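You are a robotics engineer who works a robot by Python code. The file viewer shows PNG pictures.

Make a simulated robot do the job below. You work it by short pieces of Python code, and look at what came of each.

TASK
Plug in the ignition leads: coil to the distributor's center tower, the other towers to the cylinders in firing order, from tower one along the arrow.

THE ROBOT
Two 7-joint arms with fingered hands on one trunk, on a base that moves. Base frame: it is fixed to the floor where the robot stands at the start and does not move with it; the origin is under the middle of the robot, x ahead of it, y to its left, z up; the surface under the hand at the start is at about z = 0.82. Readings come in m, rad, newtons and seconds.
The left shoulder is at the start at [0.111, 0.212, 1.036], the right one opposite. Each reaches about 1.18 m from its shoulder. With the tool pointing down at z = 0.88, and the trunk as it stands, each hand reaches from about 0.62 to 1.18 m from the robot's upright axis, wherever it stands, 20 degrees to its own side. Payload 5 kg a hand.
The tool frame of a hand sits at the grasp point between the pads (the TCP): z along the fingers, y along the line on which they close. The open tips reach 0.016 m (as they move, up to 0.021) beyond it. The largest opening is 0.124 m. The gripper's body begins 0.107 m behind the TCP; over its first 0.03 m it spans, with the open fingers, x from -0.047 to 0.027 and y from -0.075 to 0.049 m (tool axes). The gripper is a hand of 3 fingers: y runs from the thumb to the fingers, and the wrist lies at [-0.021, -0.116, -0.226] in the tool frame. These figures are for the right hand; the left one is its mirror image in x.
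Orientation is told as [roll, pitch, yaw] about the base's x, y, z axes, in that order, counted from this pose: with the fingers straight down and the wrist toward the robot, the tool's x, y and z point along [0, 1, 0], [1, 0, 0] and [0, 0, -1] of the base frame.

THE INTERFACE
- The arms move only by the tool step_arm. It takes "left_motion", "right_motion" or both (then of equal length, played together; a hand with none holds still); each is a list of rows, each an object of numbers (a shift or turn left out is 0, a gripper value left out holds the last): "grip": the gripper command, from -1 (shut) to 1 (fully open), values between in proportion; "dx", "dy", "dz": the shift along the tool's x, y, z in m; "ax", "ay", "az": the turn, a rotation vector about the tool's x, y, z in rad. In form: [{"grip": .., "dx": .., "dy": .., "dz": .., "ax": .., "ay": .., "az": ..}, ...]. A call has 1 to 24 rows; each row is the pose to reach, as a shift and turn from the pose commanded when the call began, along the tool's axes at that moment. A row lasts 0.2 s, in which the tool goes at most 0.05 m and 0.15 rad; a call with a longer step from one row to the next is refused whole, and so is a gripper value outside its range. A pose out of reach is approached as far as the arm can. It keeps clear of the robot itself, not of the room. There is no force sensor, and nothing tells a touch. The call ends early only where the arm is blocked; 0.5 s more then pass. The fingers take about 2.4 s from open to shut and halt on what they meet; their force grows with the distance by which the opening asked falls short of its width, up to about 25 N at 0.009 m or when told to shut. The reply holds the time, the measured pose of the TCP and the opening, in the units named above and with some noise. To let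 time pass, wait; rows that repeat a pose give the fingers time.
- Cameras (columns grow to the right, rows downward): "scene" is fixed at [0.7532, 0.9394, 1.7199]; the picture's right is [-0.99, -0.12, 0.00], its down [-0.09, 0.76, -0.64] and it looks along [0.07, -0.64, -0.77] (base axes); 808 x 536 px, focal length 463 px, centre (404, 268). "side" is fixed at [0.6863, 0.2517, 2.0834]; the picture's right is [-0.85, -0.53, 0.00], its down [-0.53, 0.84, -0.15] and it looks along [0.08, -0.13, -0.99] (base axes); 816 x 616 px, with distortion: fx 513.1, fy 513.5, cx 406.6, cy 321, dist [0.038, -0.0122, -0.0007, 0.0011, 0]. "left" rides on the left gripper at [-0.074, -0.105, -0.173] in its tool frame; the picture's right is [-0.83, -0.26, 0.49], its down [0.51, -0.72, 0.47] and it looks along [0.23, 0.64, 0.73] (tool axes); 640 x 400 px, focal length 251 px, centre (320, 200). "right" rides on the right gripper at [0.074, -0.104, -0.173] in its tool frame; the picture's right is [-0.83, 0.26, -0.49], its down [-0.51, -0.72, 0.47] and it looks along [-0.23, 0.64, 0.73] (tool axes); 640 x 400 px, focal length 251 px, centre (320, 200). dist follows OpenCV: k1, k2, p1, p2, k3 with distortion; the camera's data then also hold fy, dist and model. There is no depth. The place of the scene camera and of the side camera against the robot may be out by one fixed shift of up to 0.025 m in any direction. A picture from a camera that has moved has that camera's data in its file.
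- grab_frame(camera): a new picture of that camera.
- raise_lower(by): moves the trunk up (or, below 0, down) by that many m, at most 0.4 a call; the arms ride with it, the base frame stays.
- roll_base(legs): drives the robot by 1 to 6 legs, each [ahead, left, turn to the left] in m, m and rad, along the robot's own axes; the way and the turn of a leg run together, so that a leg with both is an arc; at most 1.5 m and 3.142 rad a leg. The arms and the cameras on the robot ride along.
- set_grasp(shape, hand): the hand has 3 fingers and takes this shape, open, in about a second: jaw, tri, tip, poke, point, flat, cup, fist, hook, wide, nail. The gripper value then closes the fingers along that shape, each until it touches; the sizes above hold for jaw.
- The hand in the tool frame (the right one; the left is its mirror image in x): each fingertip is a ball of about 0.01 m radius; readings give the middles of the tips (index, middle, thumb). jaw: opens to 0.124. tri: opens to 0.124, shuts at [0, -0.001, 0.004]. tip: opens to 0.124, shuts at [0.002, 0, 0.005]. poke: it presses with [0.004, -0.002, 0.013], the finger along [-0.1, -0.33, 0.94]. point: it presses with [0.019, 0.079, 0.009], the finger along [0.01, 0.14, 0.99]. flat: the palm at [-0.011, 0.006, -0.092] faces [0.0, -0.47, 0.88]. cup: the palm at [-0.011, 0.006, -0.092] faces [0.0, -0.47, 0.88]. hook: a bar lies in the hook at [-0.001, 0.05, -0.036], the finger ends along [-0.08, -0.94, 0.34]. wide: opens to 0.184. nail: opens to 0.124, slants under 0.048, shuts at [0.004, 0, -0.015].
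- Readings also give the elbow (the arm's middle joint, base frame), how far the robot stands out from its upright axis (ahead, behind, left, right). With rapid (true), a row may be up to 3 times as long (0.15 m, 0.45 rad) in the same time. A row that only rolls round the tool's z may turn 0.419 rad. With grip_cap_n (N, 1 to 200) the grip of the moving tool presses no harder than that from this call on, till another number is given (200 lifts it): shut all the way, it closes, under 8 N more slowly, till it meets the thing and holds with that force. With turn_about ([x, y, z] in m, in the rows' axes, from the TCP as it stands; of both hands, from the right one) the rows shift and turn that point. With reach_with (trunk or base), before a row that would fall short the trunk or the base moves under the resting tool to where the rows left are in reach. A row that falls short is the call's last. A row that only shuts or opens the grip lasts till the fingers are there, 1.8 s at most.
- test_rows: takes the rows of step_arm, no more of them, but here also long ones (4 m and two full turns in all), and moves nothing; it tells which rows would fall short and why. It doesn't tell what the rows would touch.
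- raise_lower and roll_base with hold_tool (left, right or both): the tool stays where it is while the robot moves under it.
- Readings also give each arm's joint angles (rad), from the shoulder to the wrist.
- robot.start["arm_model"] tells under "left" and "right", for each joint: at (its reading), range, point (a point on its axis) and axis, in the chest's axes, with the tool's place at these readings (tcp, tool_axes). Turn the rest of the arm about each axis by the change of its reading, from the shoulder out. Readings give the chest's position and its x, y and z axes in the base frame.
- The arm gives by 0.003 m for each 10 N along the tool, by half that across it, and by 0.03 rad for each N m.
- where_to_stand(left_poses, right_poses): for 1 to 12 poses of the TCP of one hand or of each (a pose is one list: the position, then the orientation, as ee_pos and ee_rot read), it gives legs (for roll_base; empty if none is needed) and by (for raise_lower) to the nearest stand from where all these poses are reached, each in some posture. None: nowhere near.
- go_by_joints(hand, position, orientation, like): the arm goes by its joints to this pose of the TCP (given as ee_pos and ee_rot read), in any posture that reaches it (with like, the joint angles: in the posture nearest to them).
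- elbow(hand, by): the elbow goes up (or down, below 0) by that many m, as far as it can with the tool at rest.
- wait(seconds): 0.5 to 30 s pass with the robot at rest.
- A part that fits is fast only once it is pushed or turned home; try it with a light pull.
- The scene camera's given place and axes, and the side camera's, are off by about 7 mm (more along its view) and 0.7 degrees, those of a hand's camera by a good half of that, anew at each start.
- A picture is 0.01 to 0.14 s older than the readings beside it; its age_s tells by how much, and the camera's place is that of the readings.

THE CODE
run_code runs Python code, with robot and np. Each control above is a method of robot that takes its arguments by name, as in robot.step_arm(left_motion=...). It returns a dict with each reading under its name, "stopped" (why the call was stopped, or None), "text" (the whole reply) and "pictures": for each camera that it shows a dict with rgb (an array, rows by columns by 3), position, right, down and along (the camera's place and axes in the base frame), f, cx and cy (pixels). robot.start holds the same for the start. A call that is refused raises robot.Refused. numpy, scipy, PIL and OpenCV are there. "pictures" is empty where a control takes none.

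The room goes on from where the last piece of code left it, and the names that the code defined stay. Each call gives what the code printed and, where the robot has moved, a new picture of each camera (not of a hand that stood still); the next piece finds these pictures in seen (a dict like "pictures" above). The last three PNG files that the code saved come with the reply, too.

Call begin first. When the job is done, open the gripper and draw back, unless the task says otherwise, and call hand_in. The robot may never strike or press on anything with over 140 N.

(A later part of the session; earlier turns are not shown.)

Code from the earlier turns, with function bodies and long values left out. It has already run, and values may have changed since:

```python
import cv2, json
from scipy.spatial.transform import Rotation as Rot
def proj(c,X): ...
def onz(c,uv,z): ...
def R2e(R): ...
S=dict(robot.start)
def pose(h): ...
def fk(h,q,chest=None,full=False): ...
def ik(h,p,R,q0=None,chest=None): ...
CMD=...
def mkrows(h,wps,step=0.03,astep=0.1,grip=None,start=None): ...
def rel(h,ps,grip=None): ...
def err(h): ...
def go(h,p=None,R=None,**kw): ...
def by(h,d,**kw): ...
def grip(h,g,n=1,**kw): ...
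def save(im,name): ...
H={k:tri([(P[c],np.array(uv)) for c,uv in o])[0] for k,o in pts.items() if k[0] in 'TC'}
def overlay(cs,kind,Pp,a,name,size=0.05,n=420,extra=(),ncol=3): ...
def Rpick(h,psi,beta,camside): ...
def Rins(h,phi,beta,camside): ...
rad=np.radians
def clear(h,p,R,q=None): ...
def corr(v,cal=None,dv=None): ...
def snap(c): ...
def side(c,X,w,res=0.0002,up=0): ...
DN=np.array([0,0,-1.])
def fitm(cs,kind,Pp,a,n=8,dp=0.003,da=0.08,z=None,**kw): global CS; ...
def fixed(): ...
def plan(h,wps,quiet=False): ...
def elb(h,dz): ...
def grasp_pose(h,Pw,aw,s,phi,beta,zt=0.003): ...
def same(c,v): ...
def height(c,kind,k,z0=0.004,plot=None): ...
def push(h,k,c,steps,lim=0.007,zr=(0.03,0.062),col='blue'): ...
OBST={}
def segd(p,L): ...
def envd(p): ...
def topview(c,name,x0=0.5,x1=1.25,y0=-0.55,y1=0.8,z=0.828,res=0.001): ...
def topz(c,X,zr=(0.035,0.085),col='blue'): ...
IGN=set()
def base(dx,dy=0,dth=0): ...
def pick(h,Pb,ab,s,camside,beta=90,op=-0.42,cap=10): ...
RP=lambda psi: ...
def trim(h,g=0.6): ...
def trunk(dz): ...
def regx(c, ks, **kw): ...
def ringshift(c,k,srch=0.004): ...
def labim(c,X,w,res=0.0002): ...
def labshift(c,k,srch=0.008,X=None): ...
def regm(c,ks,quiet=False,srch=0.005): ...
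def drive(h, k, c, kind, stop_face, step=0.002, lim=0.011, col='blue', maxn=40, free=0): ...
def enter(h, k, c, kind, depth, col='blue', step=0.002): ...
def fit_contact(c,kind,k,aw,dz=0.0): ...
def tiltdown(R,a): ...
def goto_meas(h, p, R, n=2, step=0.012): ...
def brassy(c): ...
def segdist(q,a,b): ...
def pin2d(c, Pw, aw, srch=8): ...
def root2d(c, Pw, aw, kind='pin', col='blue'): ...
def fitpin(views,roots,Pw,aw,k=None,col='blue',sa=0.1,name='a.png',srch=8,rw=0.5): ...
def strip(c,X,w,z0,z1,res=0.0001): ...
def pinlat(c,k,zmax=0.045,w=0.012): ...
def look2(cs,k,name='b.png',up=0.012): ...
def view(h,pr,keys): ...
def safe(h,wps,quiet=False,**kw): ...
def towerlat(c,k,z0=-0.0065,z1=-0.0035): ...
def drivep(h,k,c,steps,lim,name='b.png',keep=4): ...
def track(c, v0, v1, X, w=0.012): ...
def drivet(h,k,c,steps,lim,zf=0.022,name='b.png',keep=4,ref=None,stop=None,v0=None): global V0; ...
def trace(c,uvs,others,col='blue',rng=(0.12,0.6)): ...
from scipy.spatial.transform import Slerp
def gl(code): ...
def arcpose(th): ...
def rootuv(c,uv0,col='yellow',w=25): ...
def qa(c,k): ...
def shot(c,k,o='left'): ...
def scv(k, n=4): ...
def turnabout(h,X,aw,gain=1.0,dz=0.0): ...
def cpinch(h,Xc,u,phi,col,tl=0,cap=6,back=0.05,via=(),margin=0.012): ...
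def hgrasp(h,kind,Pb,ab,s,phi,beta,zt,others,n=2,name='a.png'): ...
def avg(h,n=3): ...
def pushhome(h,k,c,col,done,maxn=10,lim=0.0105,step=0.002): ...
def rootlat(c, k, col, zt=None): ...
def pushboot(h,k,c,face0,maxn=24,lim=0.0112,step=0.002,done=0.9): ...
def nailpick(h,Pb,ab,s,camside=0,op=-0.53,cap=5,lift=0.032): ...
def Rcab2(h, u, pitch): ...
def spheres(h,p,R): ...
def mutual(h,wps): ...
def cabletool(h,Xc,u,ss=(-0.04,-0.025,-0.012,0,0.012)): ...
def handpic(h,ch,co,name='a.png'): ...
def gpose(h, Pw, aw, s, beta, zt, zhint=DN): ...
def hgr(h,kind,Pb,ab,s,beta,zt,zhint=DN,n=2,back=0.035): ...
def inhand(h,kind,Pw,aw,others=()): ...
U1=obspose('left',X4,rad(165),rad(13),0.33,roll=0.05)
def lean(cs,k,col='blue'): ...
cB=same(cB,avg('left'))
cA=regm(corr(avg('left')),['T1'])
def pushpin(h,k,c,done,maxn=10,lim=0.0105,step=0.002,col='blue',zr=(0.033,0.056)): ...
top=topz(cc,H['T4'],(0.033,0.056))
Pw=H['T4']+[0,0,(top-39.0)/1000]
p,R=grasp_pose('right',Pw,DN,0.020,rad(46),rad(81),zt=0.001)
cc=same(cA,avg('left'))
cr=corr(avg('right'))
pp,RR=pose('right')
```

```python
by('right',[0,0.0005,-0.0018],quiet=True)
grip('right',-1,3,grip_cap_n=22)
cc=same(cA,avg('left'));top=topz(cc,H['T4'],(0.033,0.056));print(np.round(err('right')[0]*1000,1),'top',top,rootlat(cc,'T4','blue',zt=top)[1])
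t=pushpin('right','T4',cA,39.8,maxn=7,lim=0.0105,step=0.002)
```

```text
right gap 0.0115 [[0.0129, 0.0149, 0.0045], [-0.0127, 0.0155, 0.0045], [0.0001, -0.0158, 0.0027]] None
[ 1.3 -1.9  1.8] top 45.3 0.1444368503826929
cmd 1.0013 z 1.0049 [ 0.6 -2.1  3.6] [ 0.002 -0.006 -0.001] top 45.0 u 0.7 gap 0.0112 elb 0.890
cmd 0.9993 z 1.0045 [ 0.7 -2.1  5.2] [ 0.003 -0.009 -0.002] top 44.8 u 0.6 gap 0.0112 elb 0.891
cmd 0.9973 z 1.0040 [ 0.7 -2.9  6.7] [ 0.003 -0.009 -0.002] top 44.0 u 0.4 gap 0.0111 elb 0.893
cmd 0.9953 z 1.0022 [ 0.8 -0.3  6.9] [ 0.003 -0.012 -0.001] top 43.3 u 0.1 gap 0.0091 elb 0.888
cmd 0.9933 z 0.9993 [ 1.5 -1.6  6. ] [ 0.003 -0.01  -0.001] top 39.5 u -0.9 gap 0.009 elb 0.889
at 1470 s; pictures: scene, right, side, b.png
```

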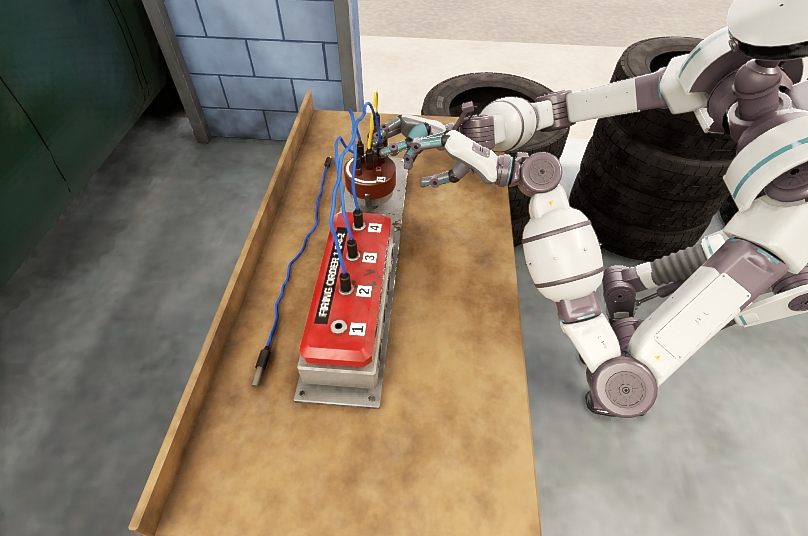

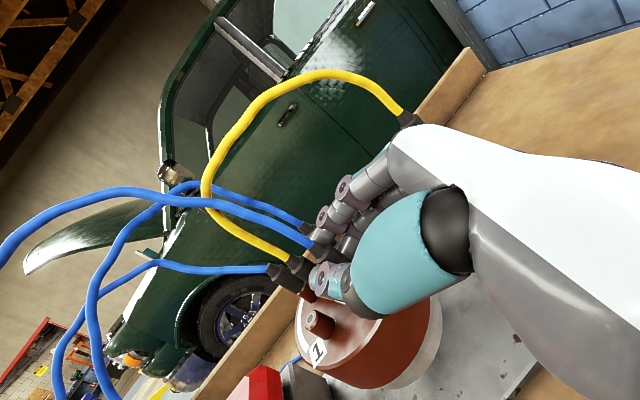

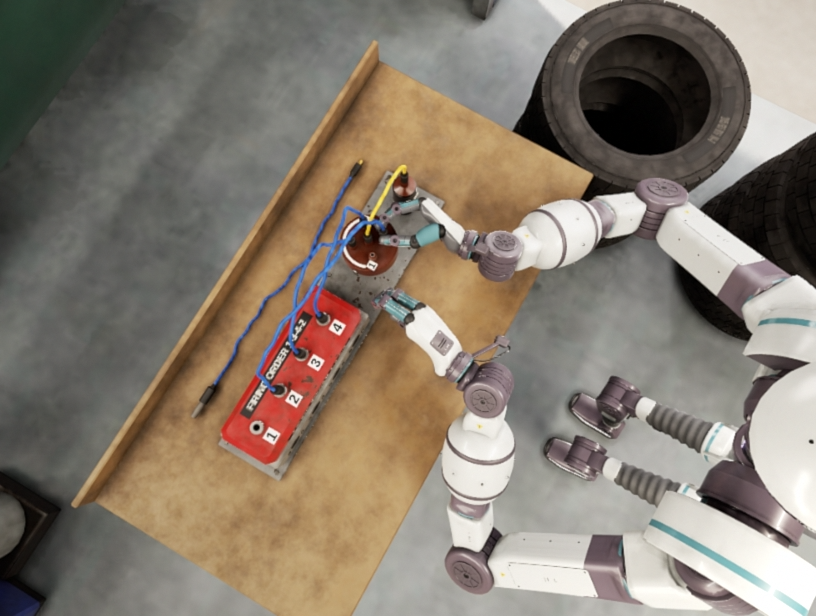

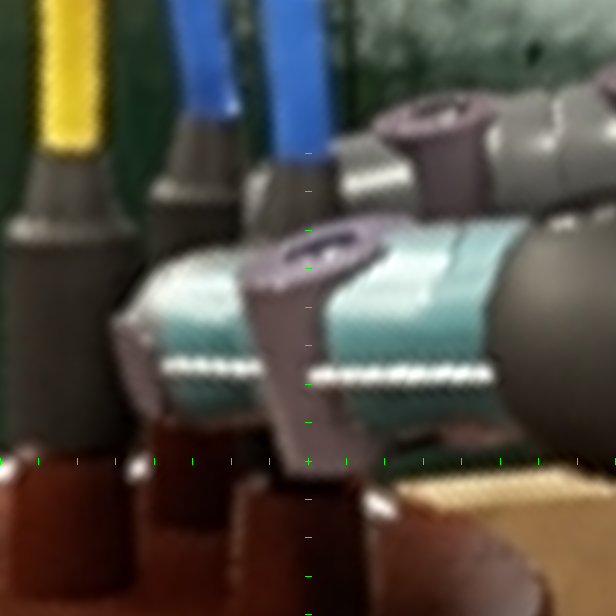

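```python
t=pushpin('right','T4',cA,30,maxn=2,lim=0.0095,step=0.0015)
by('right',[0,0,err('right')[0][2]-0.002],step=0.003,quiet=True);print(np.round(err('right')[0]*1000,1))
grip('right',-0.56,2)
R=CMD['right'][1];by('right',-R[:,2]*0.04+[0,0,0.002],step=0.008,quiet=True)
print(safe('right',[(CMD['right'][0]+[-0.08,-0.10,0.07],R)],margin=0.004))
robot.wait(seconds=0.5);cA=regm(corr(avg('left')),['T1'])
for k,col in(('T4','blue'),('TC','yellow'),('T2','blue')):print(k,topz(cA,H[k],(0.033,0.05),col))
save(side(cA,H['TC'],0.06,res=0.00014,up=0.02),'b.png')
```

```text
cmd 0.9918 z 0.9984 [ 0.4 -2.2  6.6] [ 0.003 -0.01  -0.001] top 38.8 u -0.6 gap 0.0096 elb 0.886
cmd 0.9903 z 0.9983 [ 0.3 -2.2  8. ] [ 0.004 -0.011 -0.001] top 38.8 u -0.6 gap 0.0096 elb 0.886
[ 1.7 -1.3  3.2]
right gap 0.0274 [[0.0122, 0.0229, 0.0052], [-0.0135, 0.0222, 0.0056], [-0.0002, -0.0255, 0.0041]] None
plan right ikerr 0.0000 limit (0.29, 4) q [ 1.36  0.96 -0.8   2.22  0.09 -0.99  2.57] [(0.041, 'fingers', 'coil'), (0.048, 'tips', 'cap')]
right at [ 0.8146 -0.1594  1.0768] err mm [ 2.3 -3.1  2.2] rad [ 0.002 -0.004 -0.001] gap 0.0273 q [1.347, 0.951, -0.784, 2.218, 0.091, -0.986, 2.562]
True
regm left [ 0.5  1.7  1.   0.7 -2.5  3.7] res px [-0.1  0. ]
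T4 43.1
TC 42.800000000000004
T2 50.0
at 1480 s; pictures: scene, right, side, b.png
```

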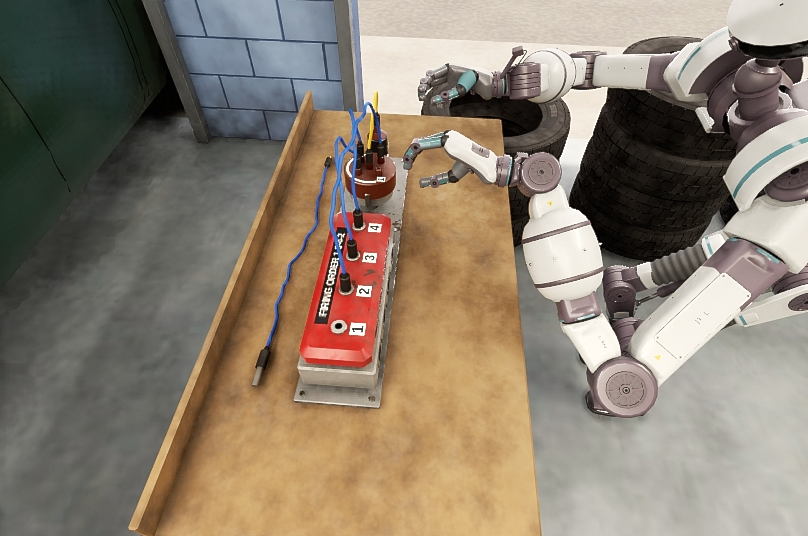

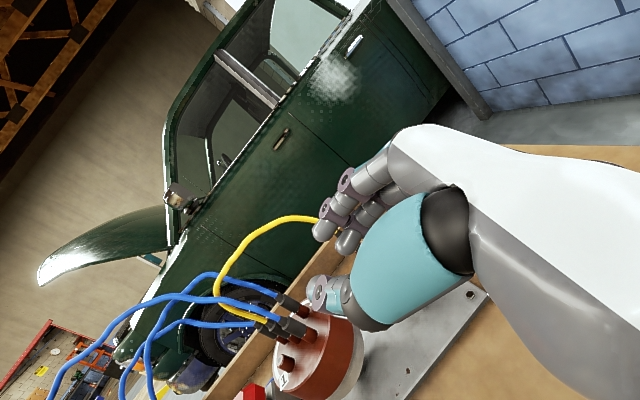

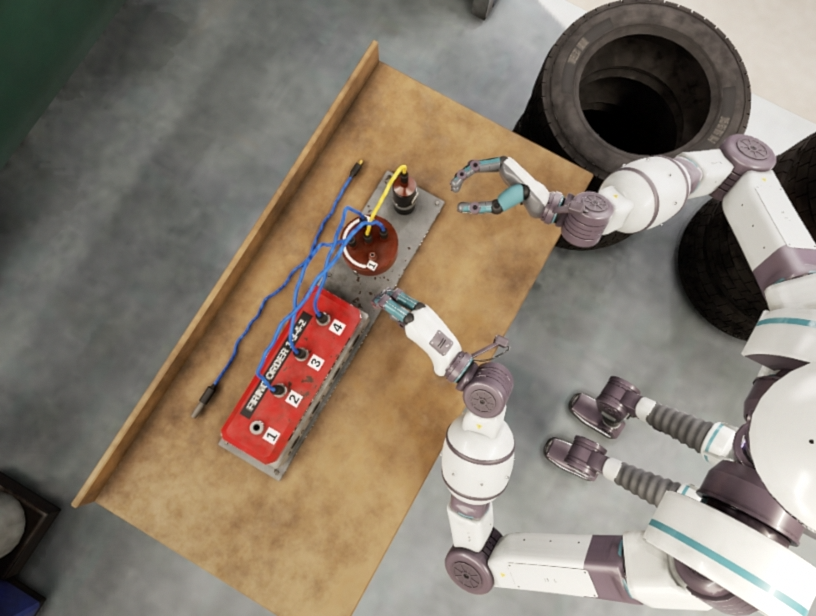

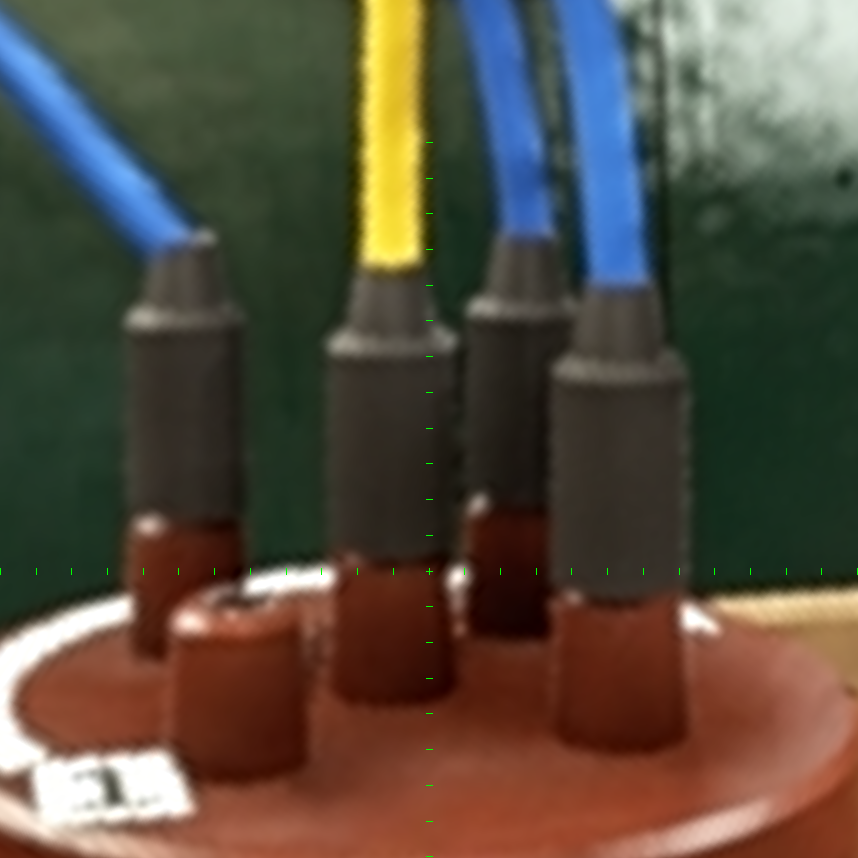

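```python
OBST['B']=np.array([[0.9319,0.3778,0.955],[0.932,0.378,1.005],[0.95,0.37,1.07],[0.965,0.33,1.13],[0.975,0.25,1.17],[0.97,0.15,1.19],[0.955,0.06,1.17],[0.945,0.0,1.13],[0.93,-0.025,1.07],[0.92,-0.0287,1.02],[0.92,-0.0287,0.98]])
IGN.clear()
fx=fixed()
im=[f_['rgb'].copy() for f_ in fx]
for c,i_ in zip(fx,im):
    for k in OBST:
        for X_ in OBST[k]:cv2.circle(i_,tuple(np.round(proj(c,X_)).astype(int).tolist()),1,(255,0,255) if k=='B' else (0,255,0),-1)
save(cv2.resize(np.hstack([im[0][70:330,280:440],im[1][150:410,230:430]]),None,fx=3.5,fy=3.5,interpolation=cv2.INTER_CUBIC),'a.png')
Pb=onz(fx[1],np.array([203,403.]),0.8297);print(Pb)
Pb,ab=fitm(fx,'boot',Pb,np.array([0,1.,0]),z=0.8297)
overlay(CS,'boot',Pb,ab,'b.png',0.07)
Rp=Rpick('left',np.arctan2(ab[1],ab[0]),rad(90),0);Cc=Pb-ab*0.022
print(robot.where_to_stand(left_poses=[list(map(float,np.r_[Cc+[0,0,0.005],R2e(Rp)])),list(map(float,np.r_[1.10,0.72,1.52,R2e(Rp)]))])['text'])
print(S['stands out'],clear('left',Cc+[0,0,0.005],Rp)[:5])
```

```text
[1.0946 0.5113 0.8297]
score 76.5 boot P [1.098  0.5102 0.8297] a [-0.0055  1.      0.0037] sd mm [0.3 0.6 0.4] [0.011 0.01  0.019] off []
legs: [[0.45, 0.225, 0.0]]
by: 0.1
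[0.837, 0.285, 0.554, 0.679] [(-0.001, 'tips', 'table'), (0.015, 'thumbbase', 'engine'), (0.023, 'heel', 'engine'), (0.024, 'fingers', 'table'), (0.025, 'knuckle', 'rim')]
at 1480 s; pictures: scene, side, a.png, b.png
```

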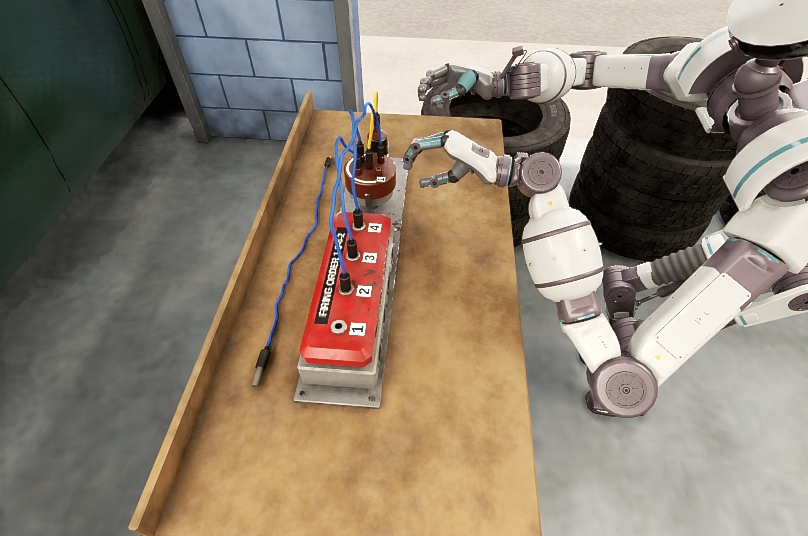

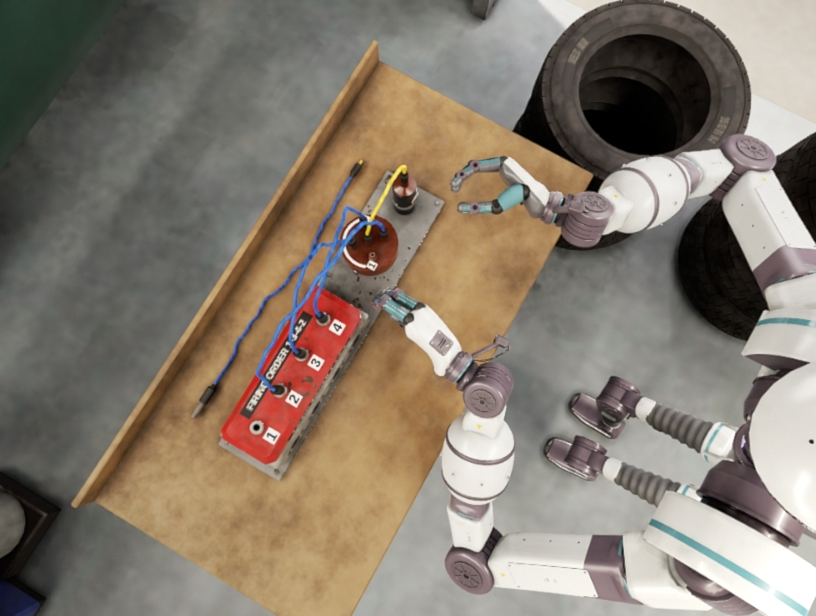

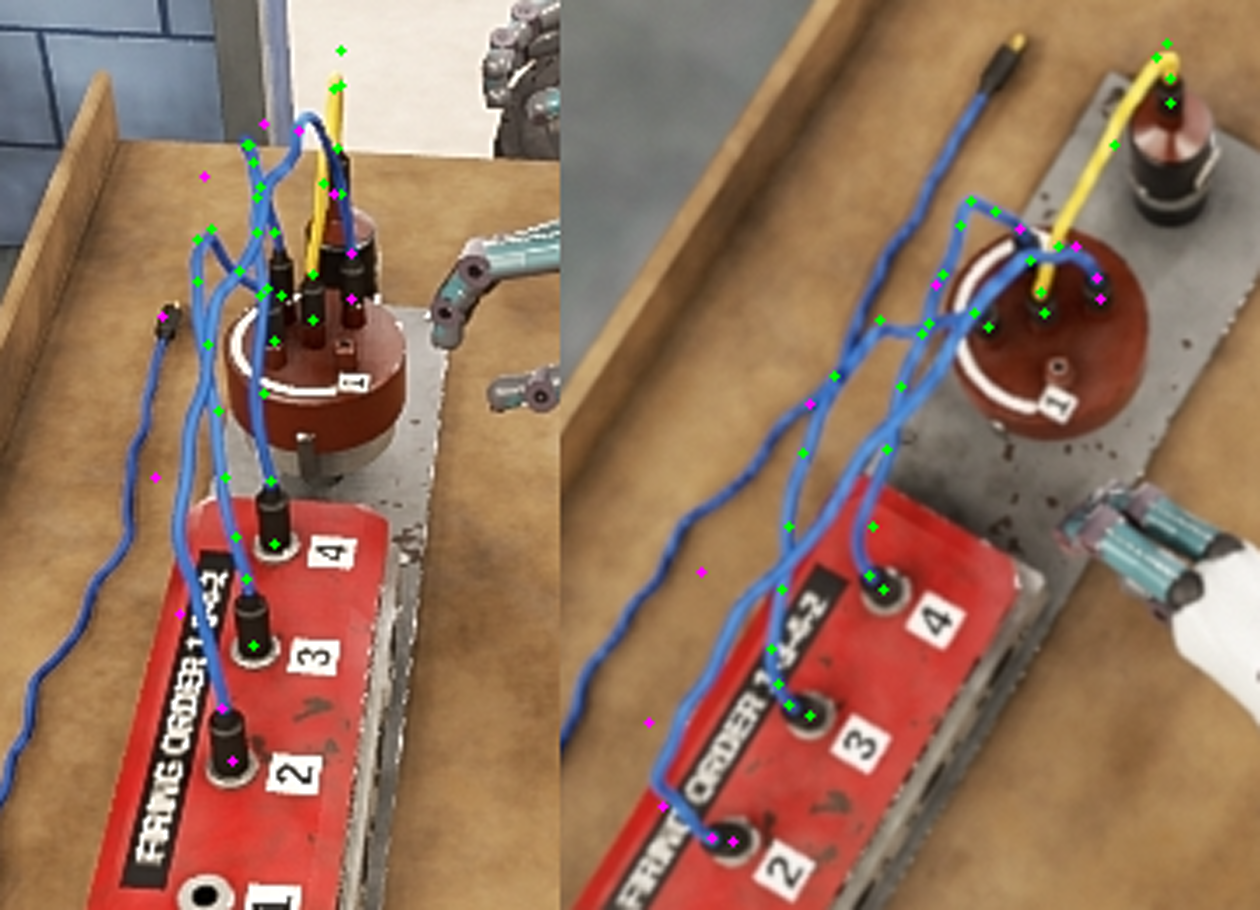

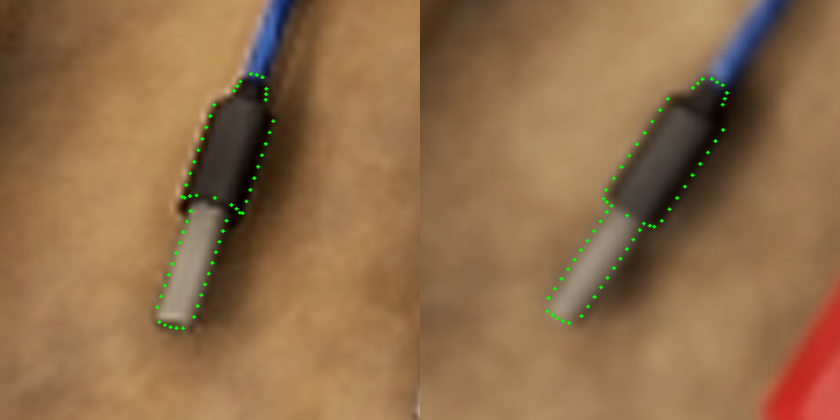

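```python
OBST['B']=np.array([[0.9319,0.3778,0.955],[0.932,0.378,1.005],[0.955,0.36,1.07],[0.958,0.31,1.11],[0.955,0.24,1.135],[0.95,0.14,1.15],[0.94,0.05,1.14],[0.935,0.0,1.11],[0.925,-0.025,1.06],[0.92,-0.0287,1.02],[0.92,-0.0287,0.98]])
p,R=CMD['left'];Rl=Rcab2('left',np.array([0,1.,0]),rad(15))
print(safe('left',[(np.array([0.76,0.25,1.10]),Slerp([0,1],Rot.from_matrix([R,Rl]))(0.4).as_matrix()),(np.array([0.80,0.56,1.10]),Rl)]))
print(safe('right',[(np.array([0.68,-0.33,1.16]),Rins('right',rad(30),rad(70),0))]))
print(S['left_elbow'],S['right_elbow'],S['stands out'])
for h in CMD:
    J=fk(h,np.array(S[h+'_joint angles']),full=True)[2]
    print(h,[round(float(envd(J[3]+(J[5]-J[3])*u_+[0.14,0,0])[0]),3) for u_ in np.linspace(0,1,6)],clear(h,CMD[h][0]+[0.14,0,0],CMD[h][1])[:2])
```

```text
plan left ikerr 0.0000 limit (0.2, 4) q [ 1.34  1.14 -0.2   1.72  1.08 -1.32  0.22] [(0.084, 'forearm', 'table'), (0.103, 'tips', 'engine')]
left at [0.7998 0.5613 1.1023] err mm [-0.2  1.3  2.3] rad [-0.006 -0.    -0.004] gap 0.0345 q [1.346, 1.152, -0.201, 1.709, 1.103, -1.314, 0.215]
True
plan right ikerr 0.0000 limit (0.01, 4) q [ 1.4   1.47 -0.61  2.5   0.51 -1.24  2.62] [(0.131, 'tips', 'cableY'), (0.136, 'fingers', 'cableY')]
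NOT MOVED every row is in reach
right fingertips at the last pose, as now bent (base frame): [[0.7, -0.347, 1.171], [0.692, -0.351, 1.147], [0.671, -0.308, 1.16]]
False
[0.2677, 0.6461, 1.0353] [0.329, -0.5866, 0.9593] [0.847, 0.285, 0.73, 0.679]
left [0.251, 0.273, 0.317, 0.336, 0.332, 0.351] [(0.133, 'tips', 'engine'), (0.162, 'thumb', 'engine')]
right [0.192, 0.176, 0.192, 0.218, 0.244, 0.246] [(-0.019, 'tips', 'cableY'), (0.018, 'fingers', 'cableY')]
at 1485 s; pictures: scene, left, side
```

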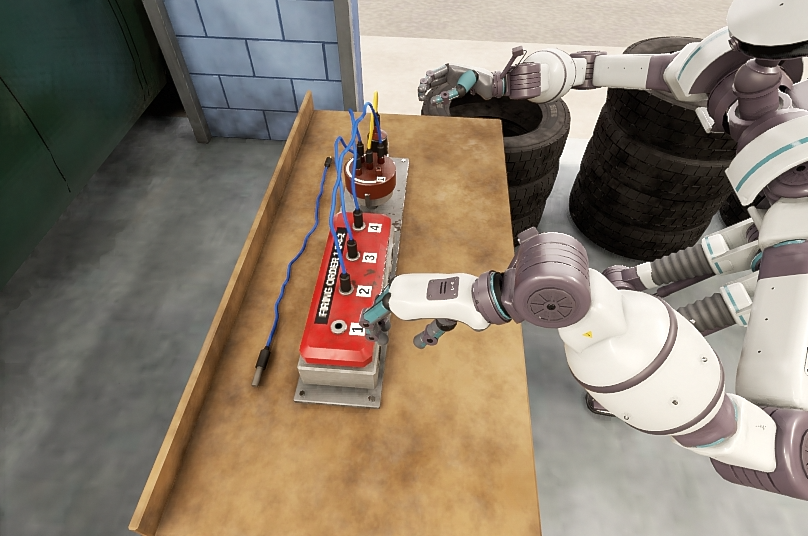

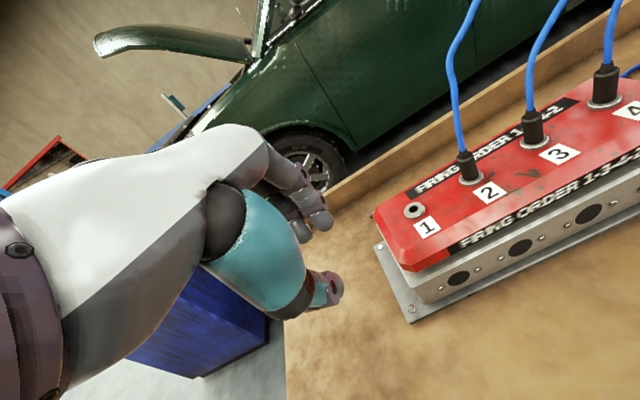

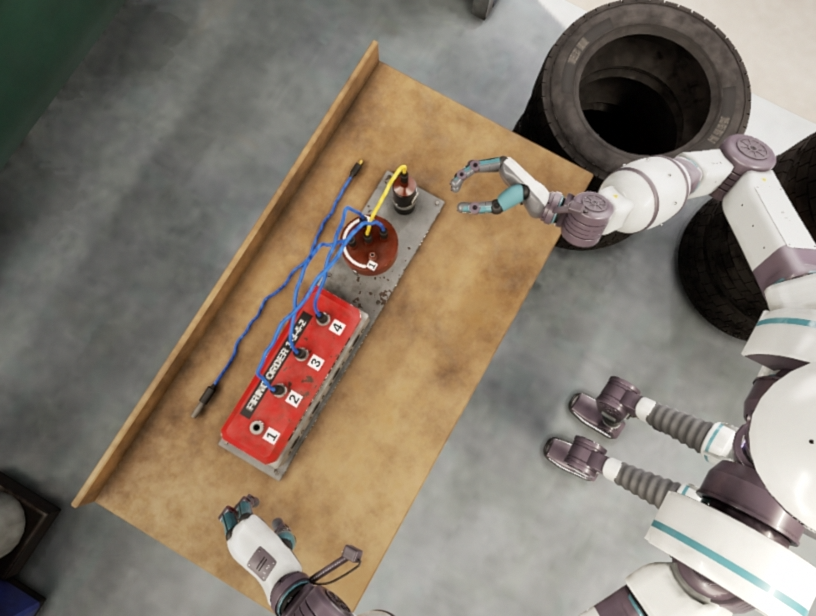

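```python
ok=safe('right',[(np.array([0.79,-0.36,1.16]),Rins('right',rad(35),rad(70),0))])
m=[]
for h in CMD:
    J=fk(h,np.array(S[h+'_joint angles']),full=True)[2]
    m+=[min(float(envd(J[3]+(J[5]-J[3])*u_+[0.14,0,0])[0])-0.08 for u_ in np.linspace(0,1,6)),clear(h,CMD[h][0]+[0.14,0,0],CMD[h][1])[0][0]]
print(m,S['right_elbow'])
if ok and min(m)>0.04:
    base(0.13)
```

```text
plan right ikerr 0.0000 limit (0.27, 4) q [ 1.48  1.33 -0.68  2.21  0.56 -1.03  2.39] [(0.119, 'tips', 'cableY'), (0.125, 'fingers', 'cableY')]
right at [ 0.7935 -0.3627  1.1598] err mm [ 3.5 -2.7 -0.2] rad [-0.001 -0.001  0.003] gap 0.0273 q [1.463, 1.337, -0.668, 2.197, 0.559, -1.011, 2.384]
[0.17205512370524711, 0.133, 0.2586976444650667, 0.198] [0.2235, -0.6718, 1.0932]
None [0.0183, 0.002, -0.003] [0.1475, 0.0014, -0.002] [0.2145, 0.0001, 1.1657]
at 1490 s; pictures: scene, right, left, side
```

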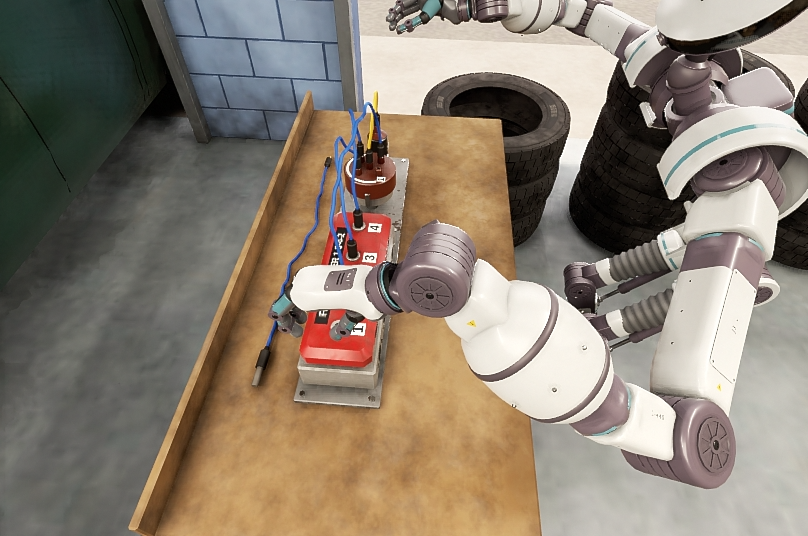

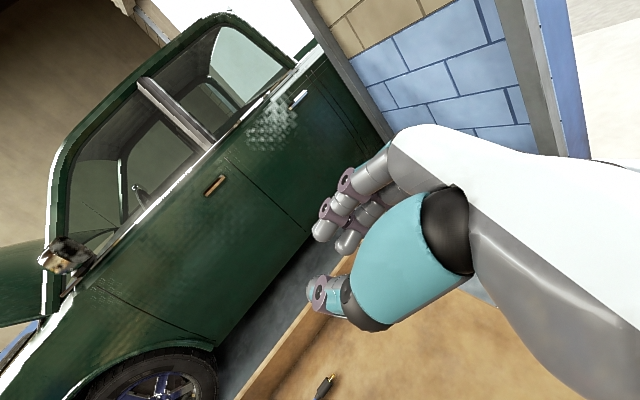

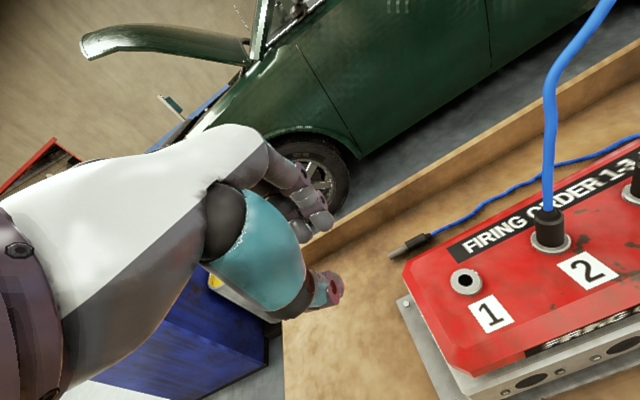

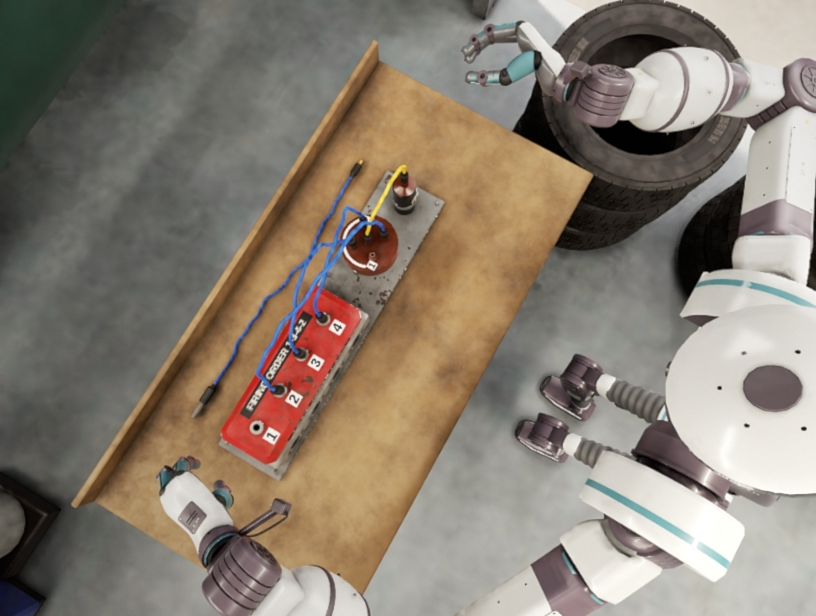

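```python
grip('left',-0.42,2)
wps=[(Cc+[-0.02,0.03,0.2],Rp),(Cc+[0,0,0.07],Rp)]
plan('left',wps+[(Cc+[0,0,0.007],Rp)])
print(safe('left',wps,step=0.02,margin=0.008))
cl=corr(avg('left'));fx=fixed()
P2,a2=fitm([cl]+[dict(f_,free=0.003) for f_ in fx],'boot',Pb,ab,z=0.8297,n=4,dp=0.001,da=0.02)
overlay(CS,'boot',P2,a2,'a.png',0.07);print(P2-Pb,S['left_elbow'])
```

```text
left gap 0.0345 [[-0.0119, 0.0277, 0.0048], [0.0118, 0.0284, 0.0053], [0.0005, -0.0299, 0.0041]] None
plan left ikerr 0.0000 limit (0.54, 6) q [ 1.51  0.73 -0.54  1.15  0.84 -1.2   0.09] [(0.001, 'tips', 'table'), (0.002, 'forearm', 'engine')]
plan left ikerr 0.0000 limit (0.54, 6) q [ 1.59  0.74 -0.53  1.17  0.85 -1.29  0.09] [(0.029, 'thumbbase', 'engine'), (0.033, 'camera', 'cableB')]
left at [1.0995 0.4904 0.8997] err mm [1.4 2.2 0.1] rad [-0.002 -0.004 -0.005] gap 0.0345 q [1.587, 0.733, -0.529, 1.162, 0.848, -1.288, 0.084]
True
score 76.1 boot P [1.0971 0.5106 0.8297] a [-0.0088  1.     -0.0028] sd mm [0.3 0.5 0.4] [0.011 0.01  0.019] off [[-0.6, 2.0, -1.1], [-0.4, -0.5, -0.3]]
[-0.0009  0.0004  0.    ] [0.5614, 0.5178, 0.9901]
at 1495 s; pictures: scene, left, side, a.png
```

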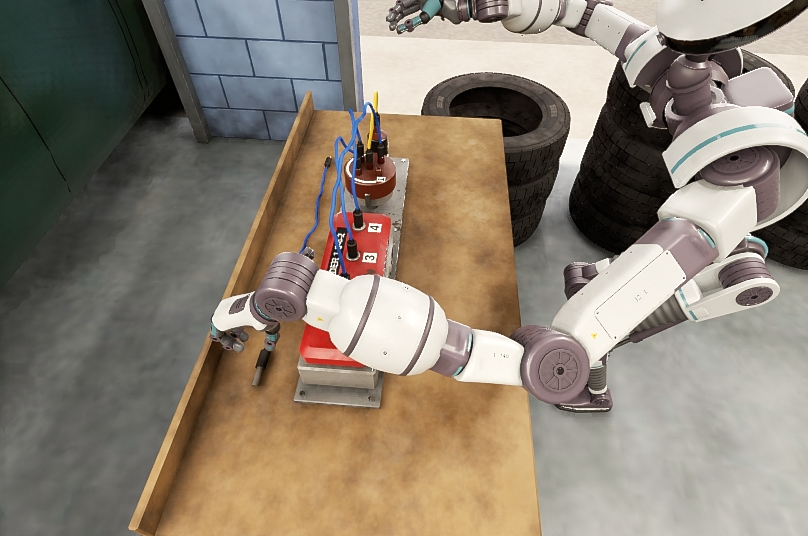

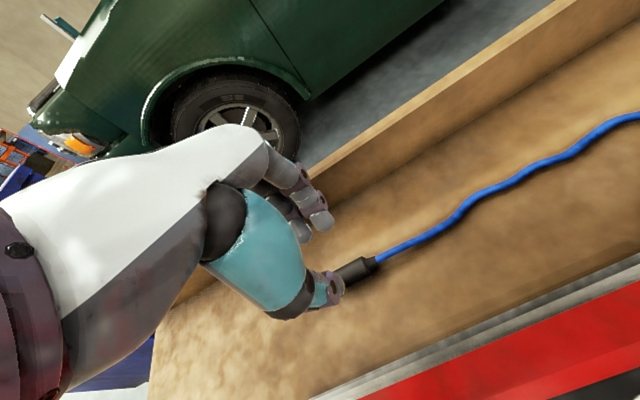

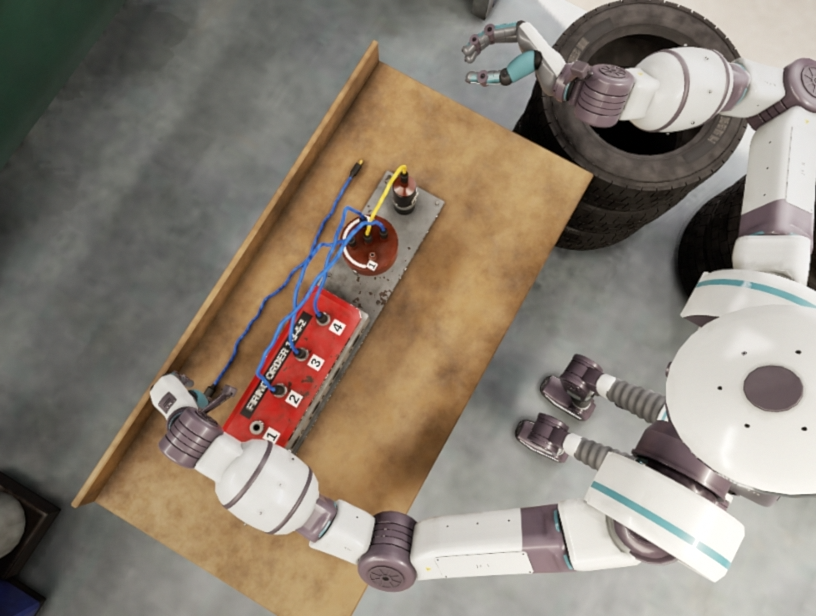

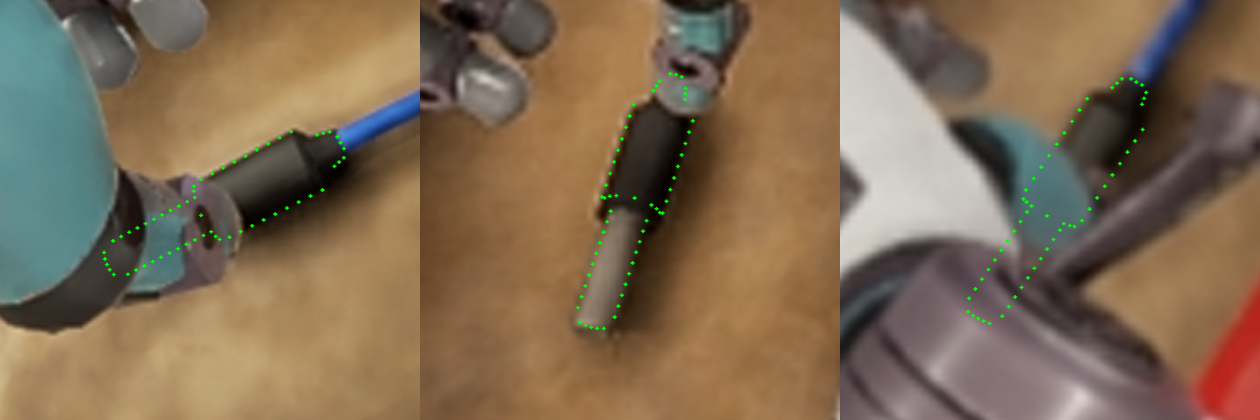

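```python
elb('left',0.14)
d,bad,lm=plan('left',[(np.r_[Cc[:2],0.835],Rp)])
q=ik('left',np.r_[Cc[:2],0.835],Rp,np.array(S['left_joint angles']))[0];cl_=clear('left',np.r_[Cc[:2],0.835],Rp,q);print(cl_[:6])
fa=[x for x in cl_ if x[1]=='forearm'][0][0]
if fa>0.015:
    ok=pick('left',P2,a2,0.022,0,beta=90,op=-0.42,cap=10);print(ok,S['left_elbow'])
    cl=corr(avg('left'));pp,RR=pose('left');fx=fixed()
    P3,a3=fitm([cl,dict(fx[0],free=0.002)],'boot',P2+[-0.003,0,0.018],a2,n=4,dp=0.002,da=0.03,sp=0.003,sa=0.05)
    pt=RR.T@(P3-pp);at=RR.T@a3;print(pt,at)
    overlay(CS,'boot',P3,a3,'a.png',0.06,extra=[pp+RR@np.array(t) for t in S['left_fingertips']])
```

```text
elbow None [0.5448, 0.5743, 1.1321] [2.047, 0.934, -1.477, 1.162, 1.342, -0.935, 0.284] [1.6 2.2 0.6]
plan left ikerr 0.0000 limit (0.99, 1) q [ 1.97  0.92 -1.5   1.15  1.32 -0.85  0.3 ] [(-0.001, 'tips', 'table'), (0.015, 'thumbbase', 'engine')]
[(-0.001, 'tips', 'table'), (0.015, 'thumbbase', 'engine'), (0.023, 'heel', 'engine'), (0.024, 'fingers', 'table'), (0.026, 'knuckle', 'rim'), (0.027, 'camera', 'engine')]
left gap 0.0345 [[-0.0119, 0.0277, 0.0048], [0.0118, 0.0284, 0.0053], [0.0005, -0.0299, 0.0041]] None
plan left ikerr 0.0000 limit (0.94, 1) q [ 2.    0.93 -1.49  1.16  1.32 -0.89  0.31] [(0.014, 'thumbbase', 'engine'), (0.026, 'tips', 'table')]
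left at [1.0982 0.489  0.8645] err mm [0.9 0.4 2.5] rad [-0.003 -0.     0.002] gap 0.0345 q [2.011, 0.93, -1.499, 1.157, 1.33, -0.885, 0.307]
  z [1.0976 0.4878 0.8399] [ 0.9 -0.6  0.9]
  z [1.0979 0.4897 0.8381] [1.2 1.3 1.6]
  z [1.0977 0.4901 0.8373] [1.  1.7 2.8]
  z [1.0976 0.4896 0.8371] [0.9 1.2 4.6]
  z [1.0973 0.4892 0.8361] [0.6 0.8 5.1]
left gap 0.0129 [[-0.0111, 0.0137, 0.0062], [0.012, 0.014, 0.0047], [0.0002, -0.0242, 0.004]] None
lifted, gap 0.013 [[-0.0129, 0.0134, 0.0061], [0.0131, 0.0144, 0.0052], [0.0009, -0.0225, 0.0038]]
True [0.545, 0.5758, 1.1085]
score 45.9 boot P [1.0929 0.5123 0.8459] a [-0.0066  0.9999  0.009 ] sd mm [0.9 0.7 1.6] [0.019 0.01  0.037] off [[-2.1, -1.3, -0.2]]
[ 0.0228 -0.0026  0.0085] [ 0.9999  0.0044 -0.012 ]
at 1508 s; pictures: scene, left, side, a.png
```

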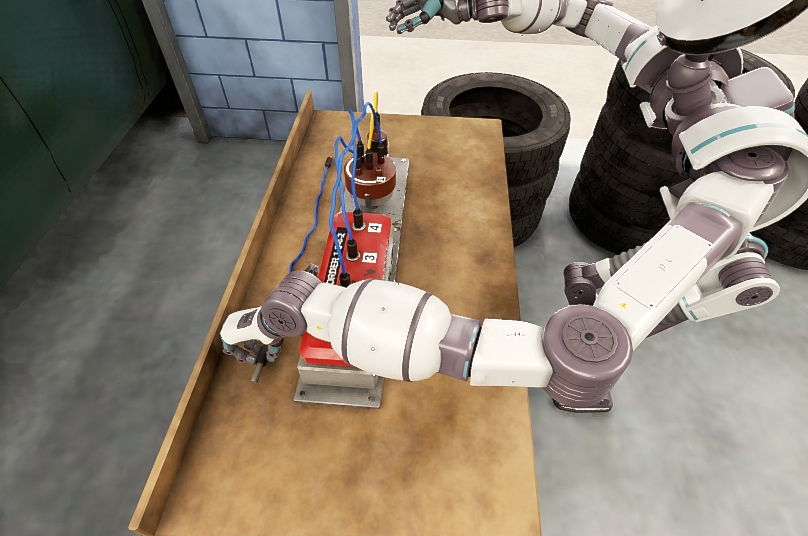

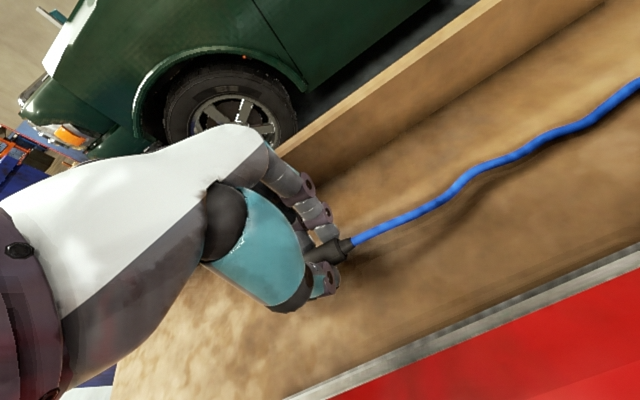

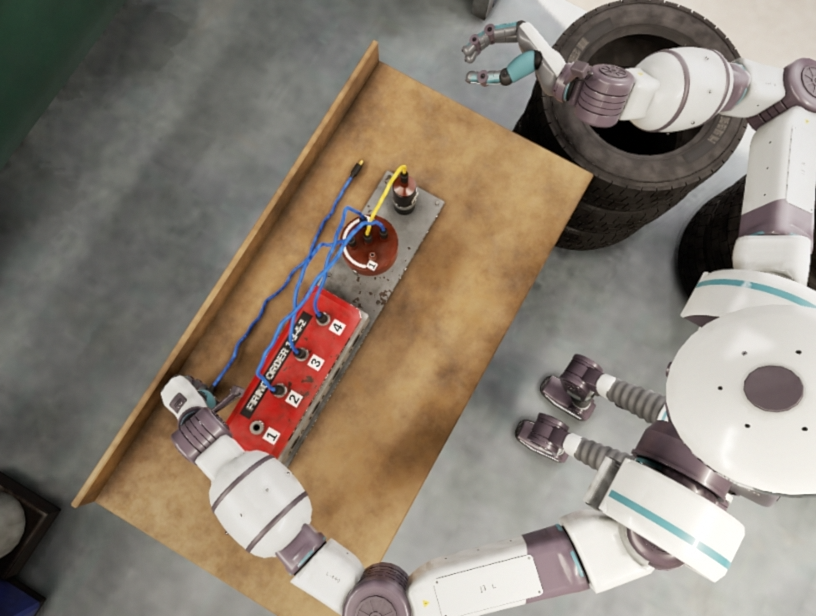

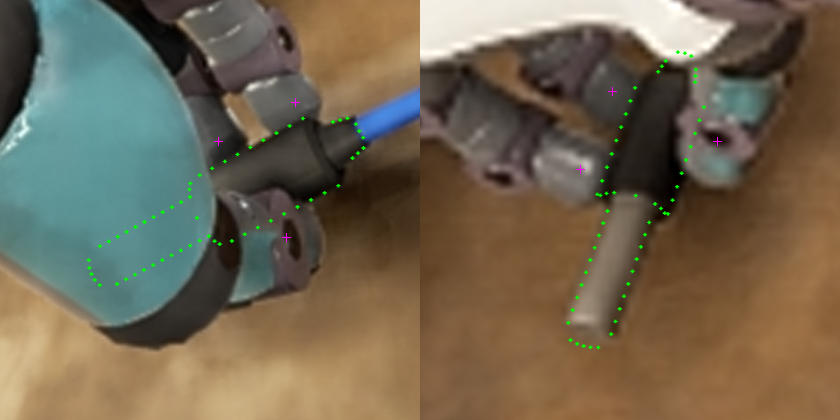

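```python
grip('left',-1,2,grip_cap_n=16)
def Rh(g,pi_):return Rcab2('left',np.array([0,np.cos(rad(g)),np.sin(rad(g))]),rad(pi_))
wA=[(np.array([1.10,0.50,0.92]),Rh(3,0)),(np.array([1.105,0.54,1.02]),Rh(15,10)),(np.array([1.11,0.60,1.17]),Rh(30,28))]
wB=[(np.array([1.11,0.67,1.38]),Rh(45,55)),(np.array([1.10,0.73,1.55]),Rh(55,72))]
wC=[(np.array([0.85,0.74,1.56]),Rh(55,72))]
plan('left',wA);plan('left',wA+wB);plan('left',wA+wB+wC)
print(robot.test_rows(left_motion=rel('left',mkrows('left',wA+wB+wC,0.1,0.3)))['text'][:300])
print(safe('left',wA,step=0.015,astep=0.05,margin=0.008))
pp,RR=pose('left');pt2,at2=inhand('left','boot',pp+RR@pt,RR@at,[dict(corr(snap('scene')),free=0.003)])
```

```text
left gap 0.0129 [[-0.0129, 0.013, 0.0051], [0.0117, 0.0145, 0.0043], [-0.0001, -0.0218, 0.004]] None
plan left ikerr 0.0000 limit (0.69, 1) q [ 2.28  1.09 -1.45  1.35  0.92 -0.79  0.13] [(0.016, 'thumbbase', 'engine'), (0.031, 'fingers', 'rim')]
plan left ikerr 0.0001 limit (0.18, 4) q [ 2.62  0.74 -0.91  0.21  2.04 -0.94 -2.04] [(0.016, 'thumbbase', 'engine'), (0.031, 'fingers', 'rim')]
plan left ikerr 0.0001 limit (0.18, 4) q [ 2.48  1.38 -0.96  1.24  2.   -0.84 -1.43] [(0.016, 'thumbbase', 'engine'), (0.031, 'fingers', 'rim')]
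every row is in reach
left fingertips at the last pose, as now bent (base frame): [[0.859, 0.724, 1.557], [0.859, 0.738, 1.578], [0.848, 0.759, 1.548]]
plan left ikerr 0.0000 limit (0.69, 1) q [ 2.28  1.09 -1.45  1.35  0.92 -0.79  0.13] [(0.016, 'thumbbase', 'engine'), (0.031, 'fingers', 'rim')]
left at [1.1118 0.5997 1.171 ] err mm [ 1.8 -0.3  1. ] rad [-0.005 -0.001 -0.002] gap 0.0132 q [2.286, 1.093, -1.463, 1.342, 0.929, -0.782, 0.126]
True
score 46.7 boot P [1.1108 0.6212 1.1738] a [0.0101 0.8753 0.4835] sd mm [1.5 0.9 0.8] [0.014 0.011 0.013] off [[-0.2, 0.2, -1.6]]
in tool [ 0.0201 -0.0048  0.0068] [1.    0.001 0.016] gap 0.0132
at 1515 s; pictures: scene, left, side, a.png
```

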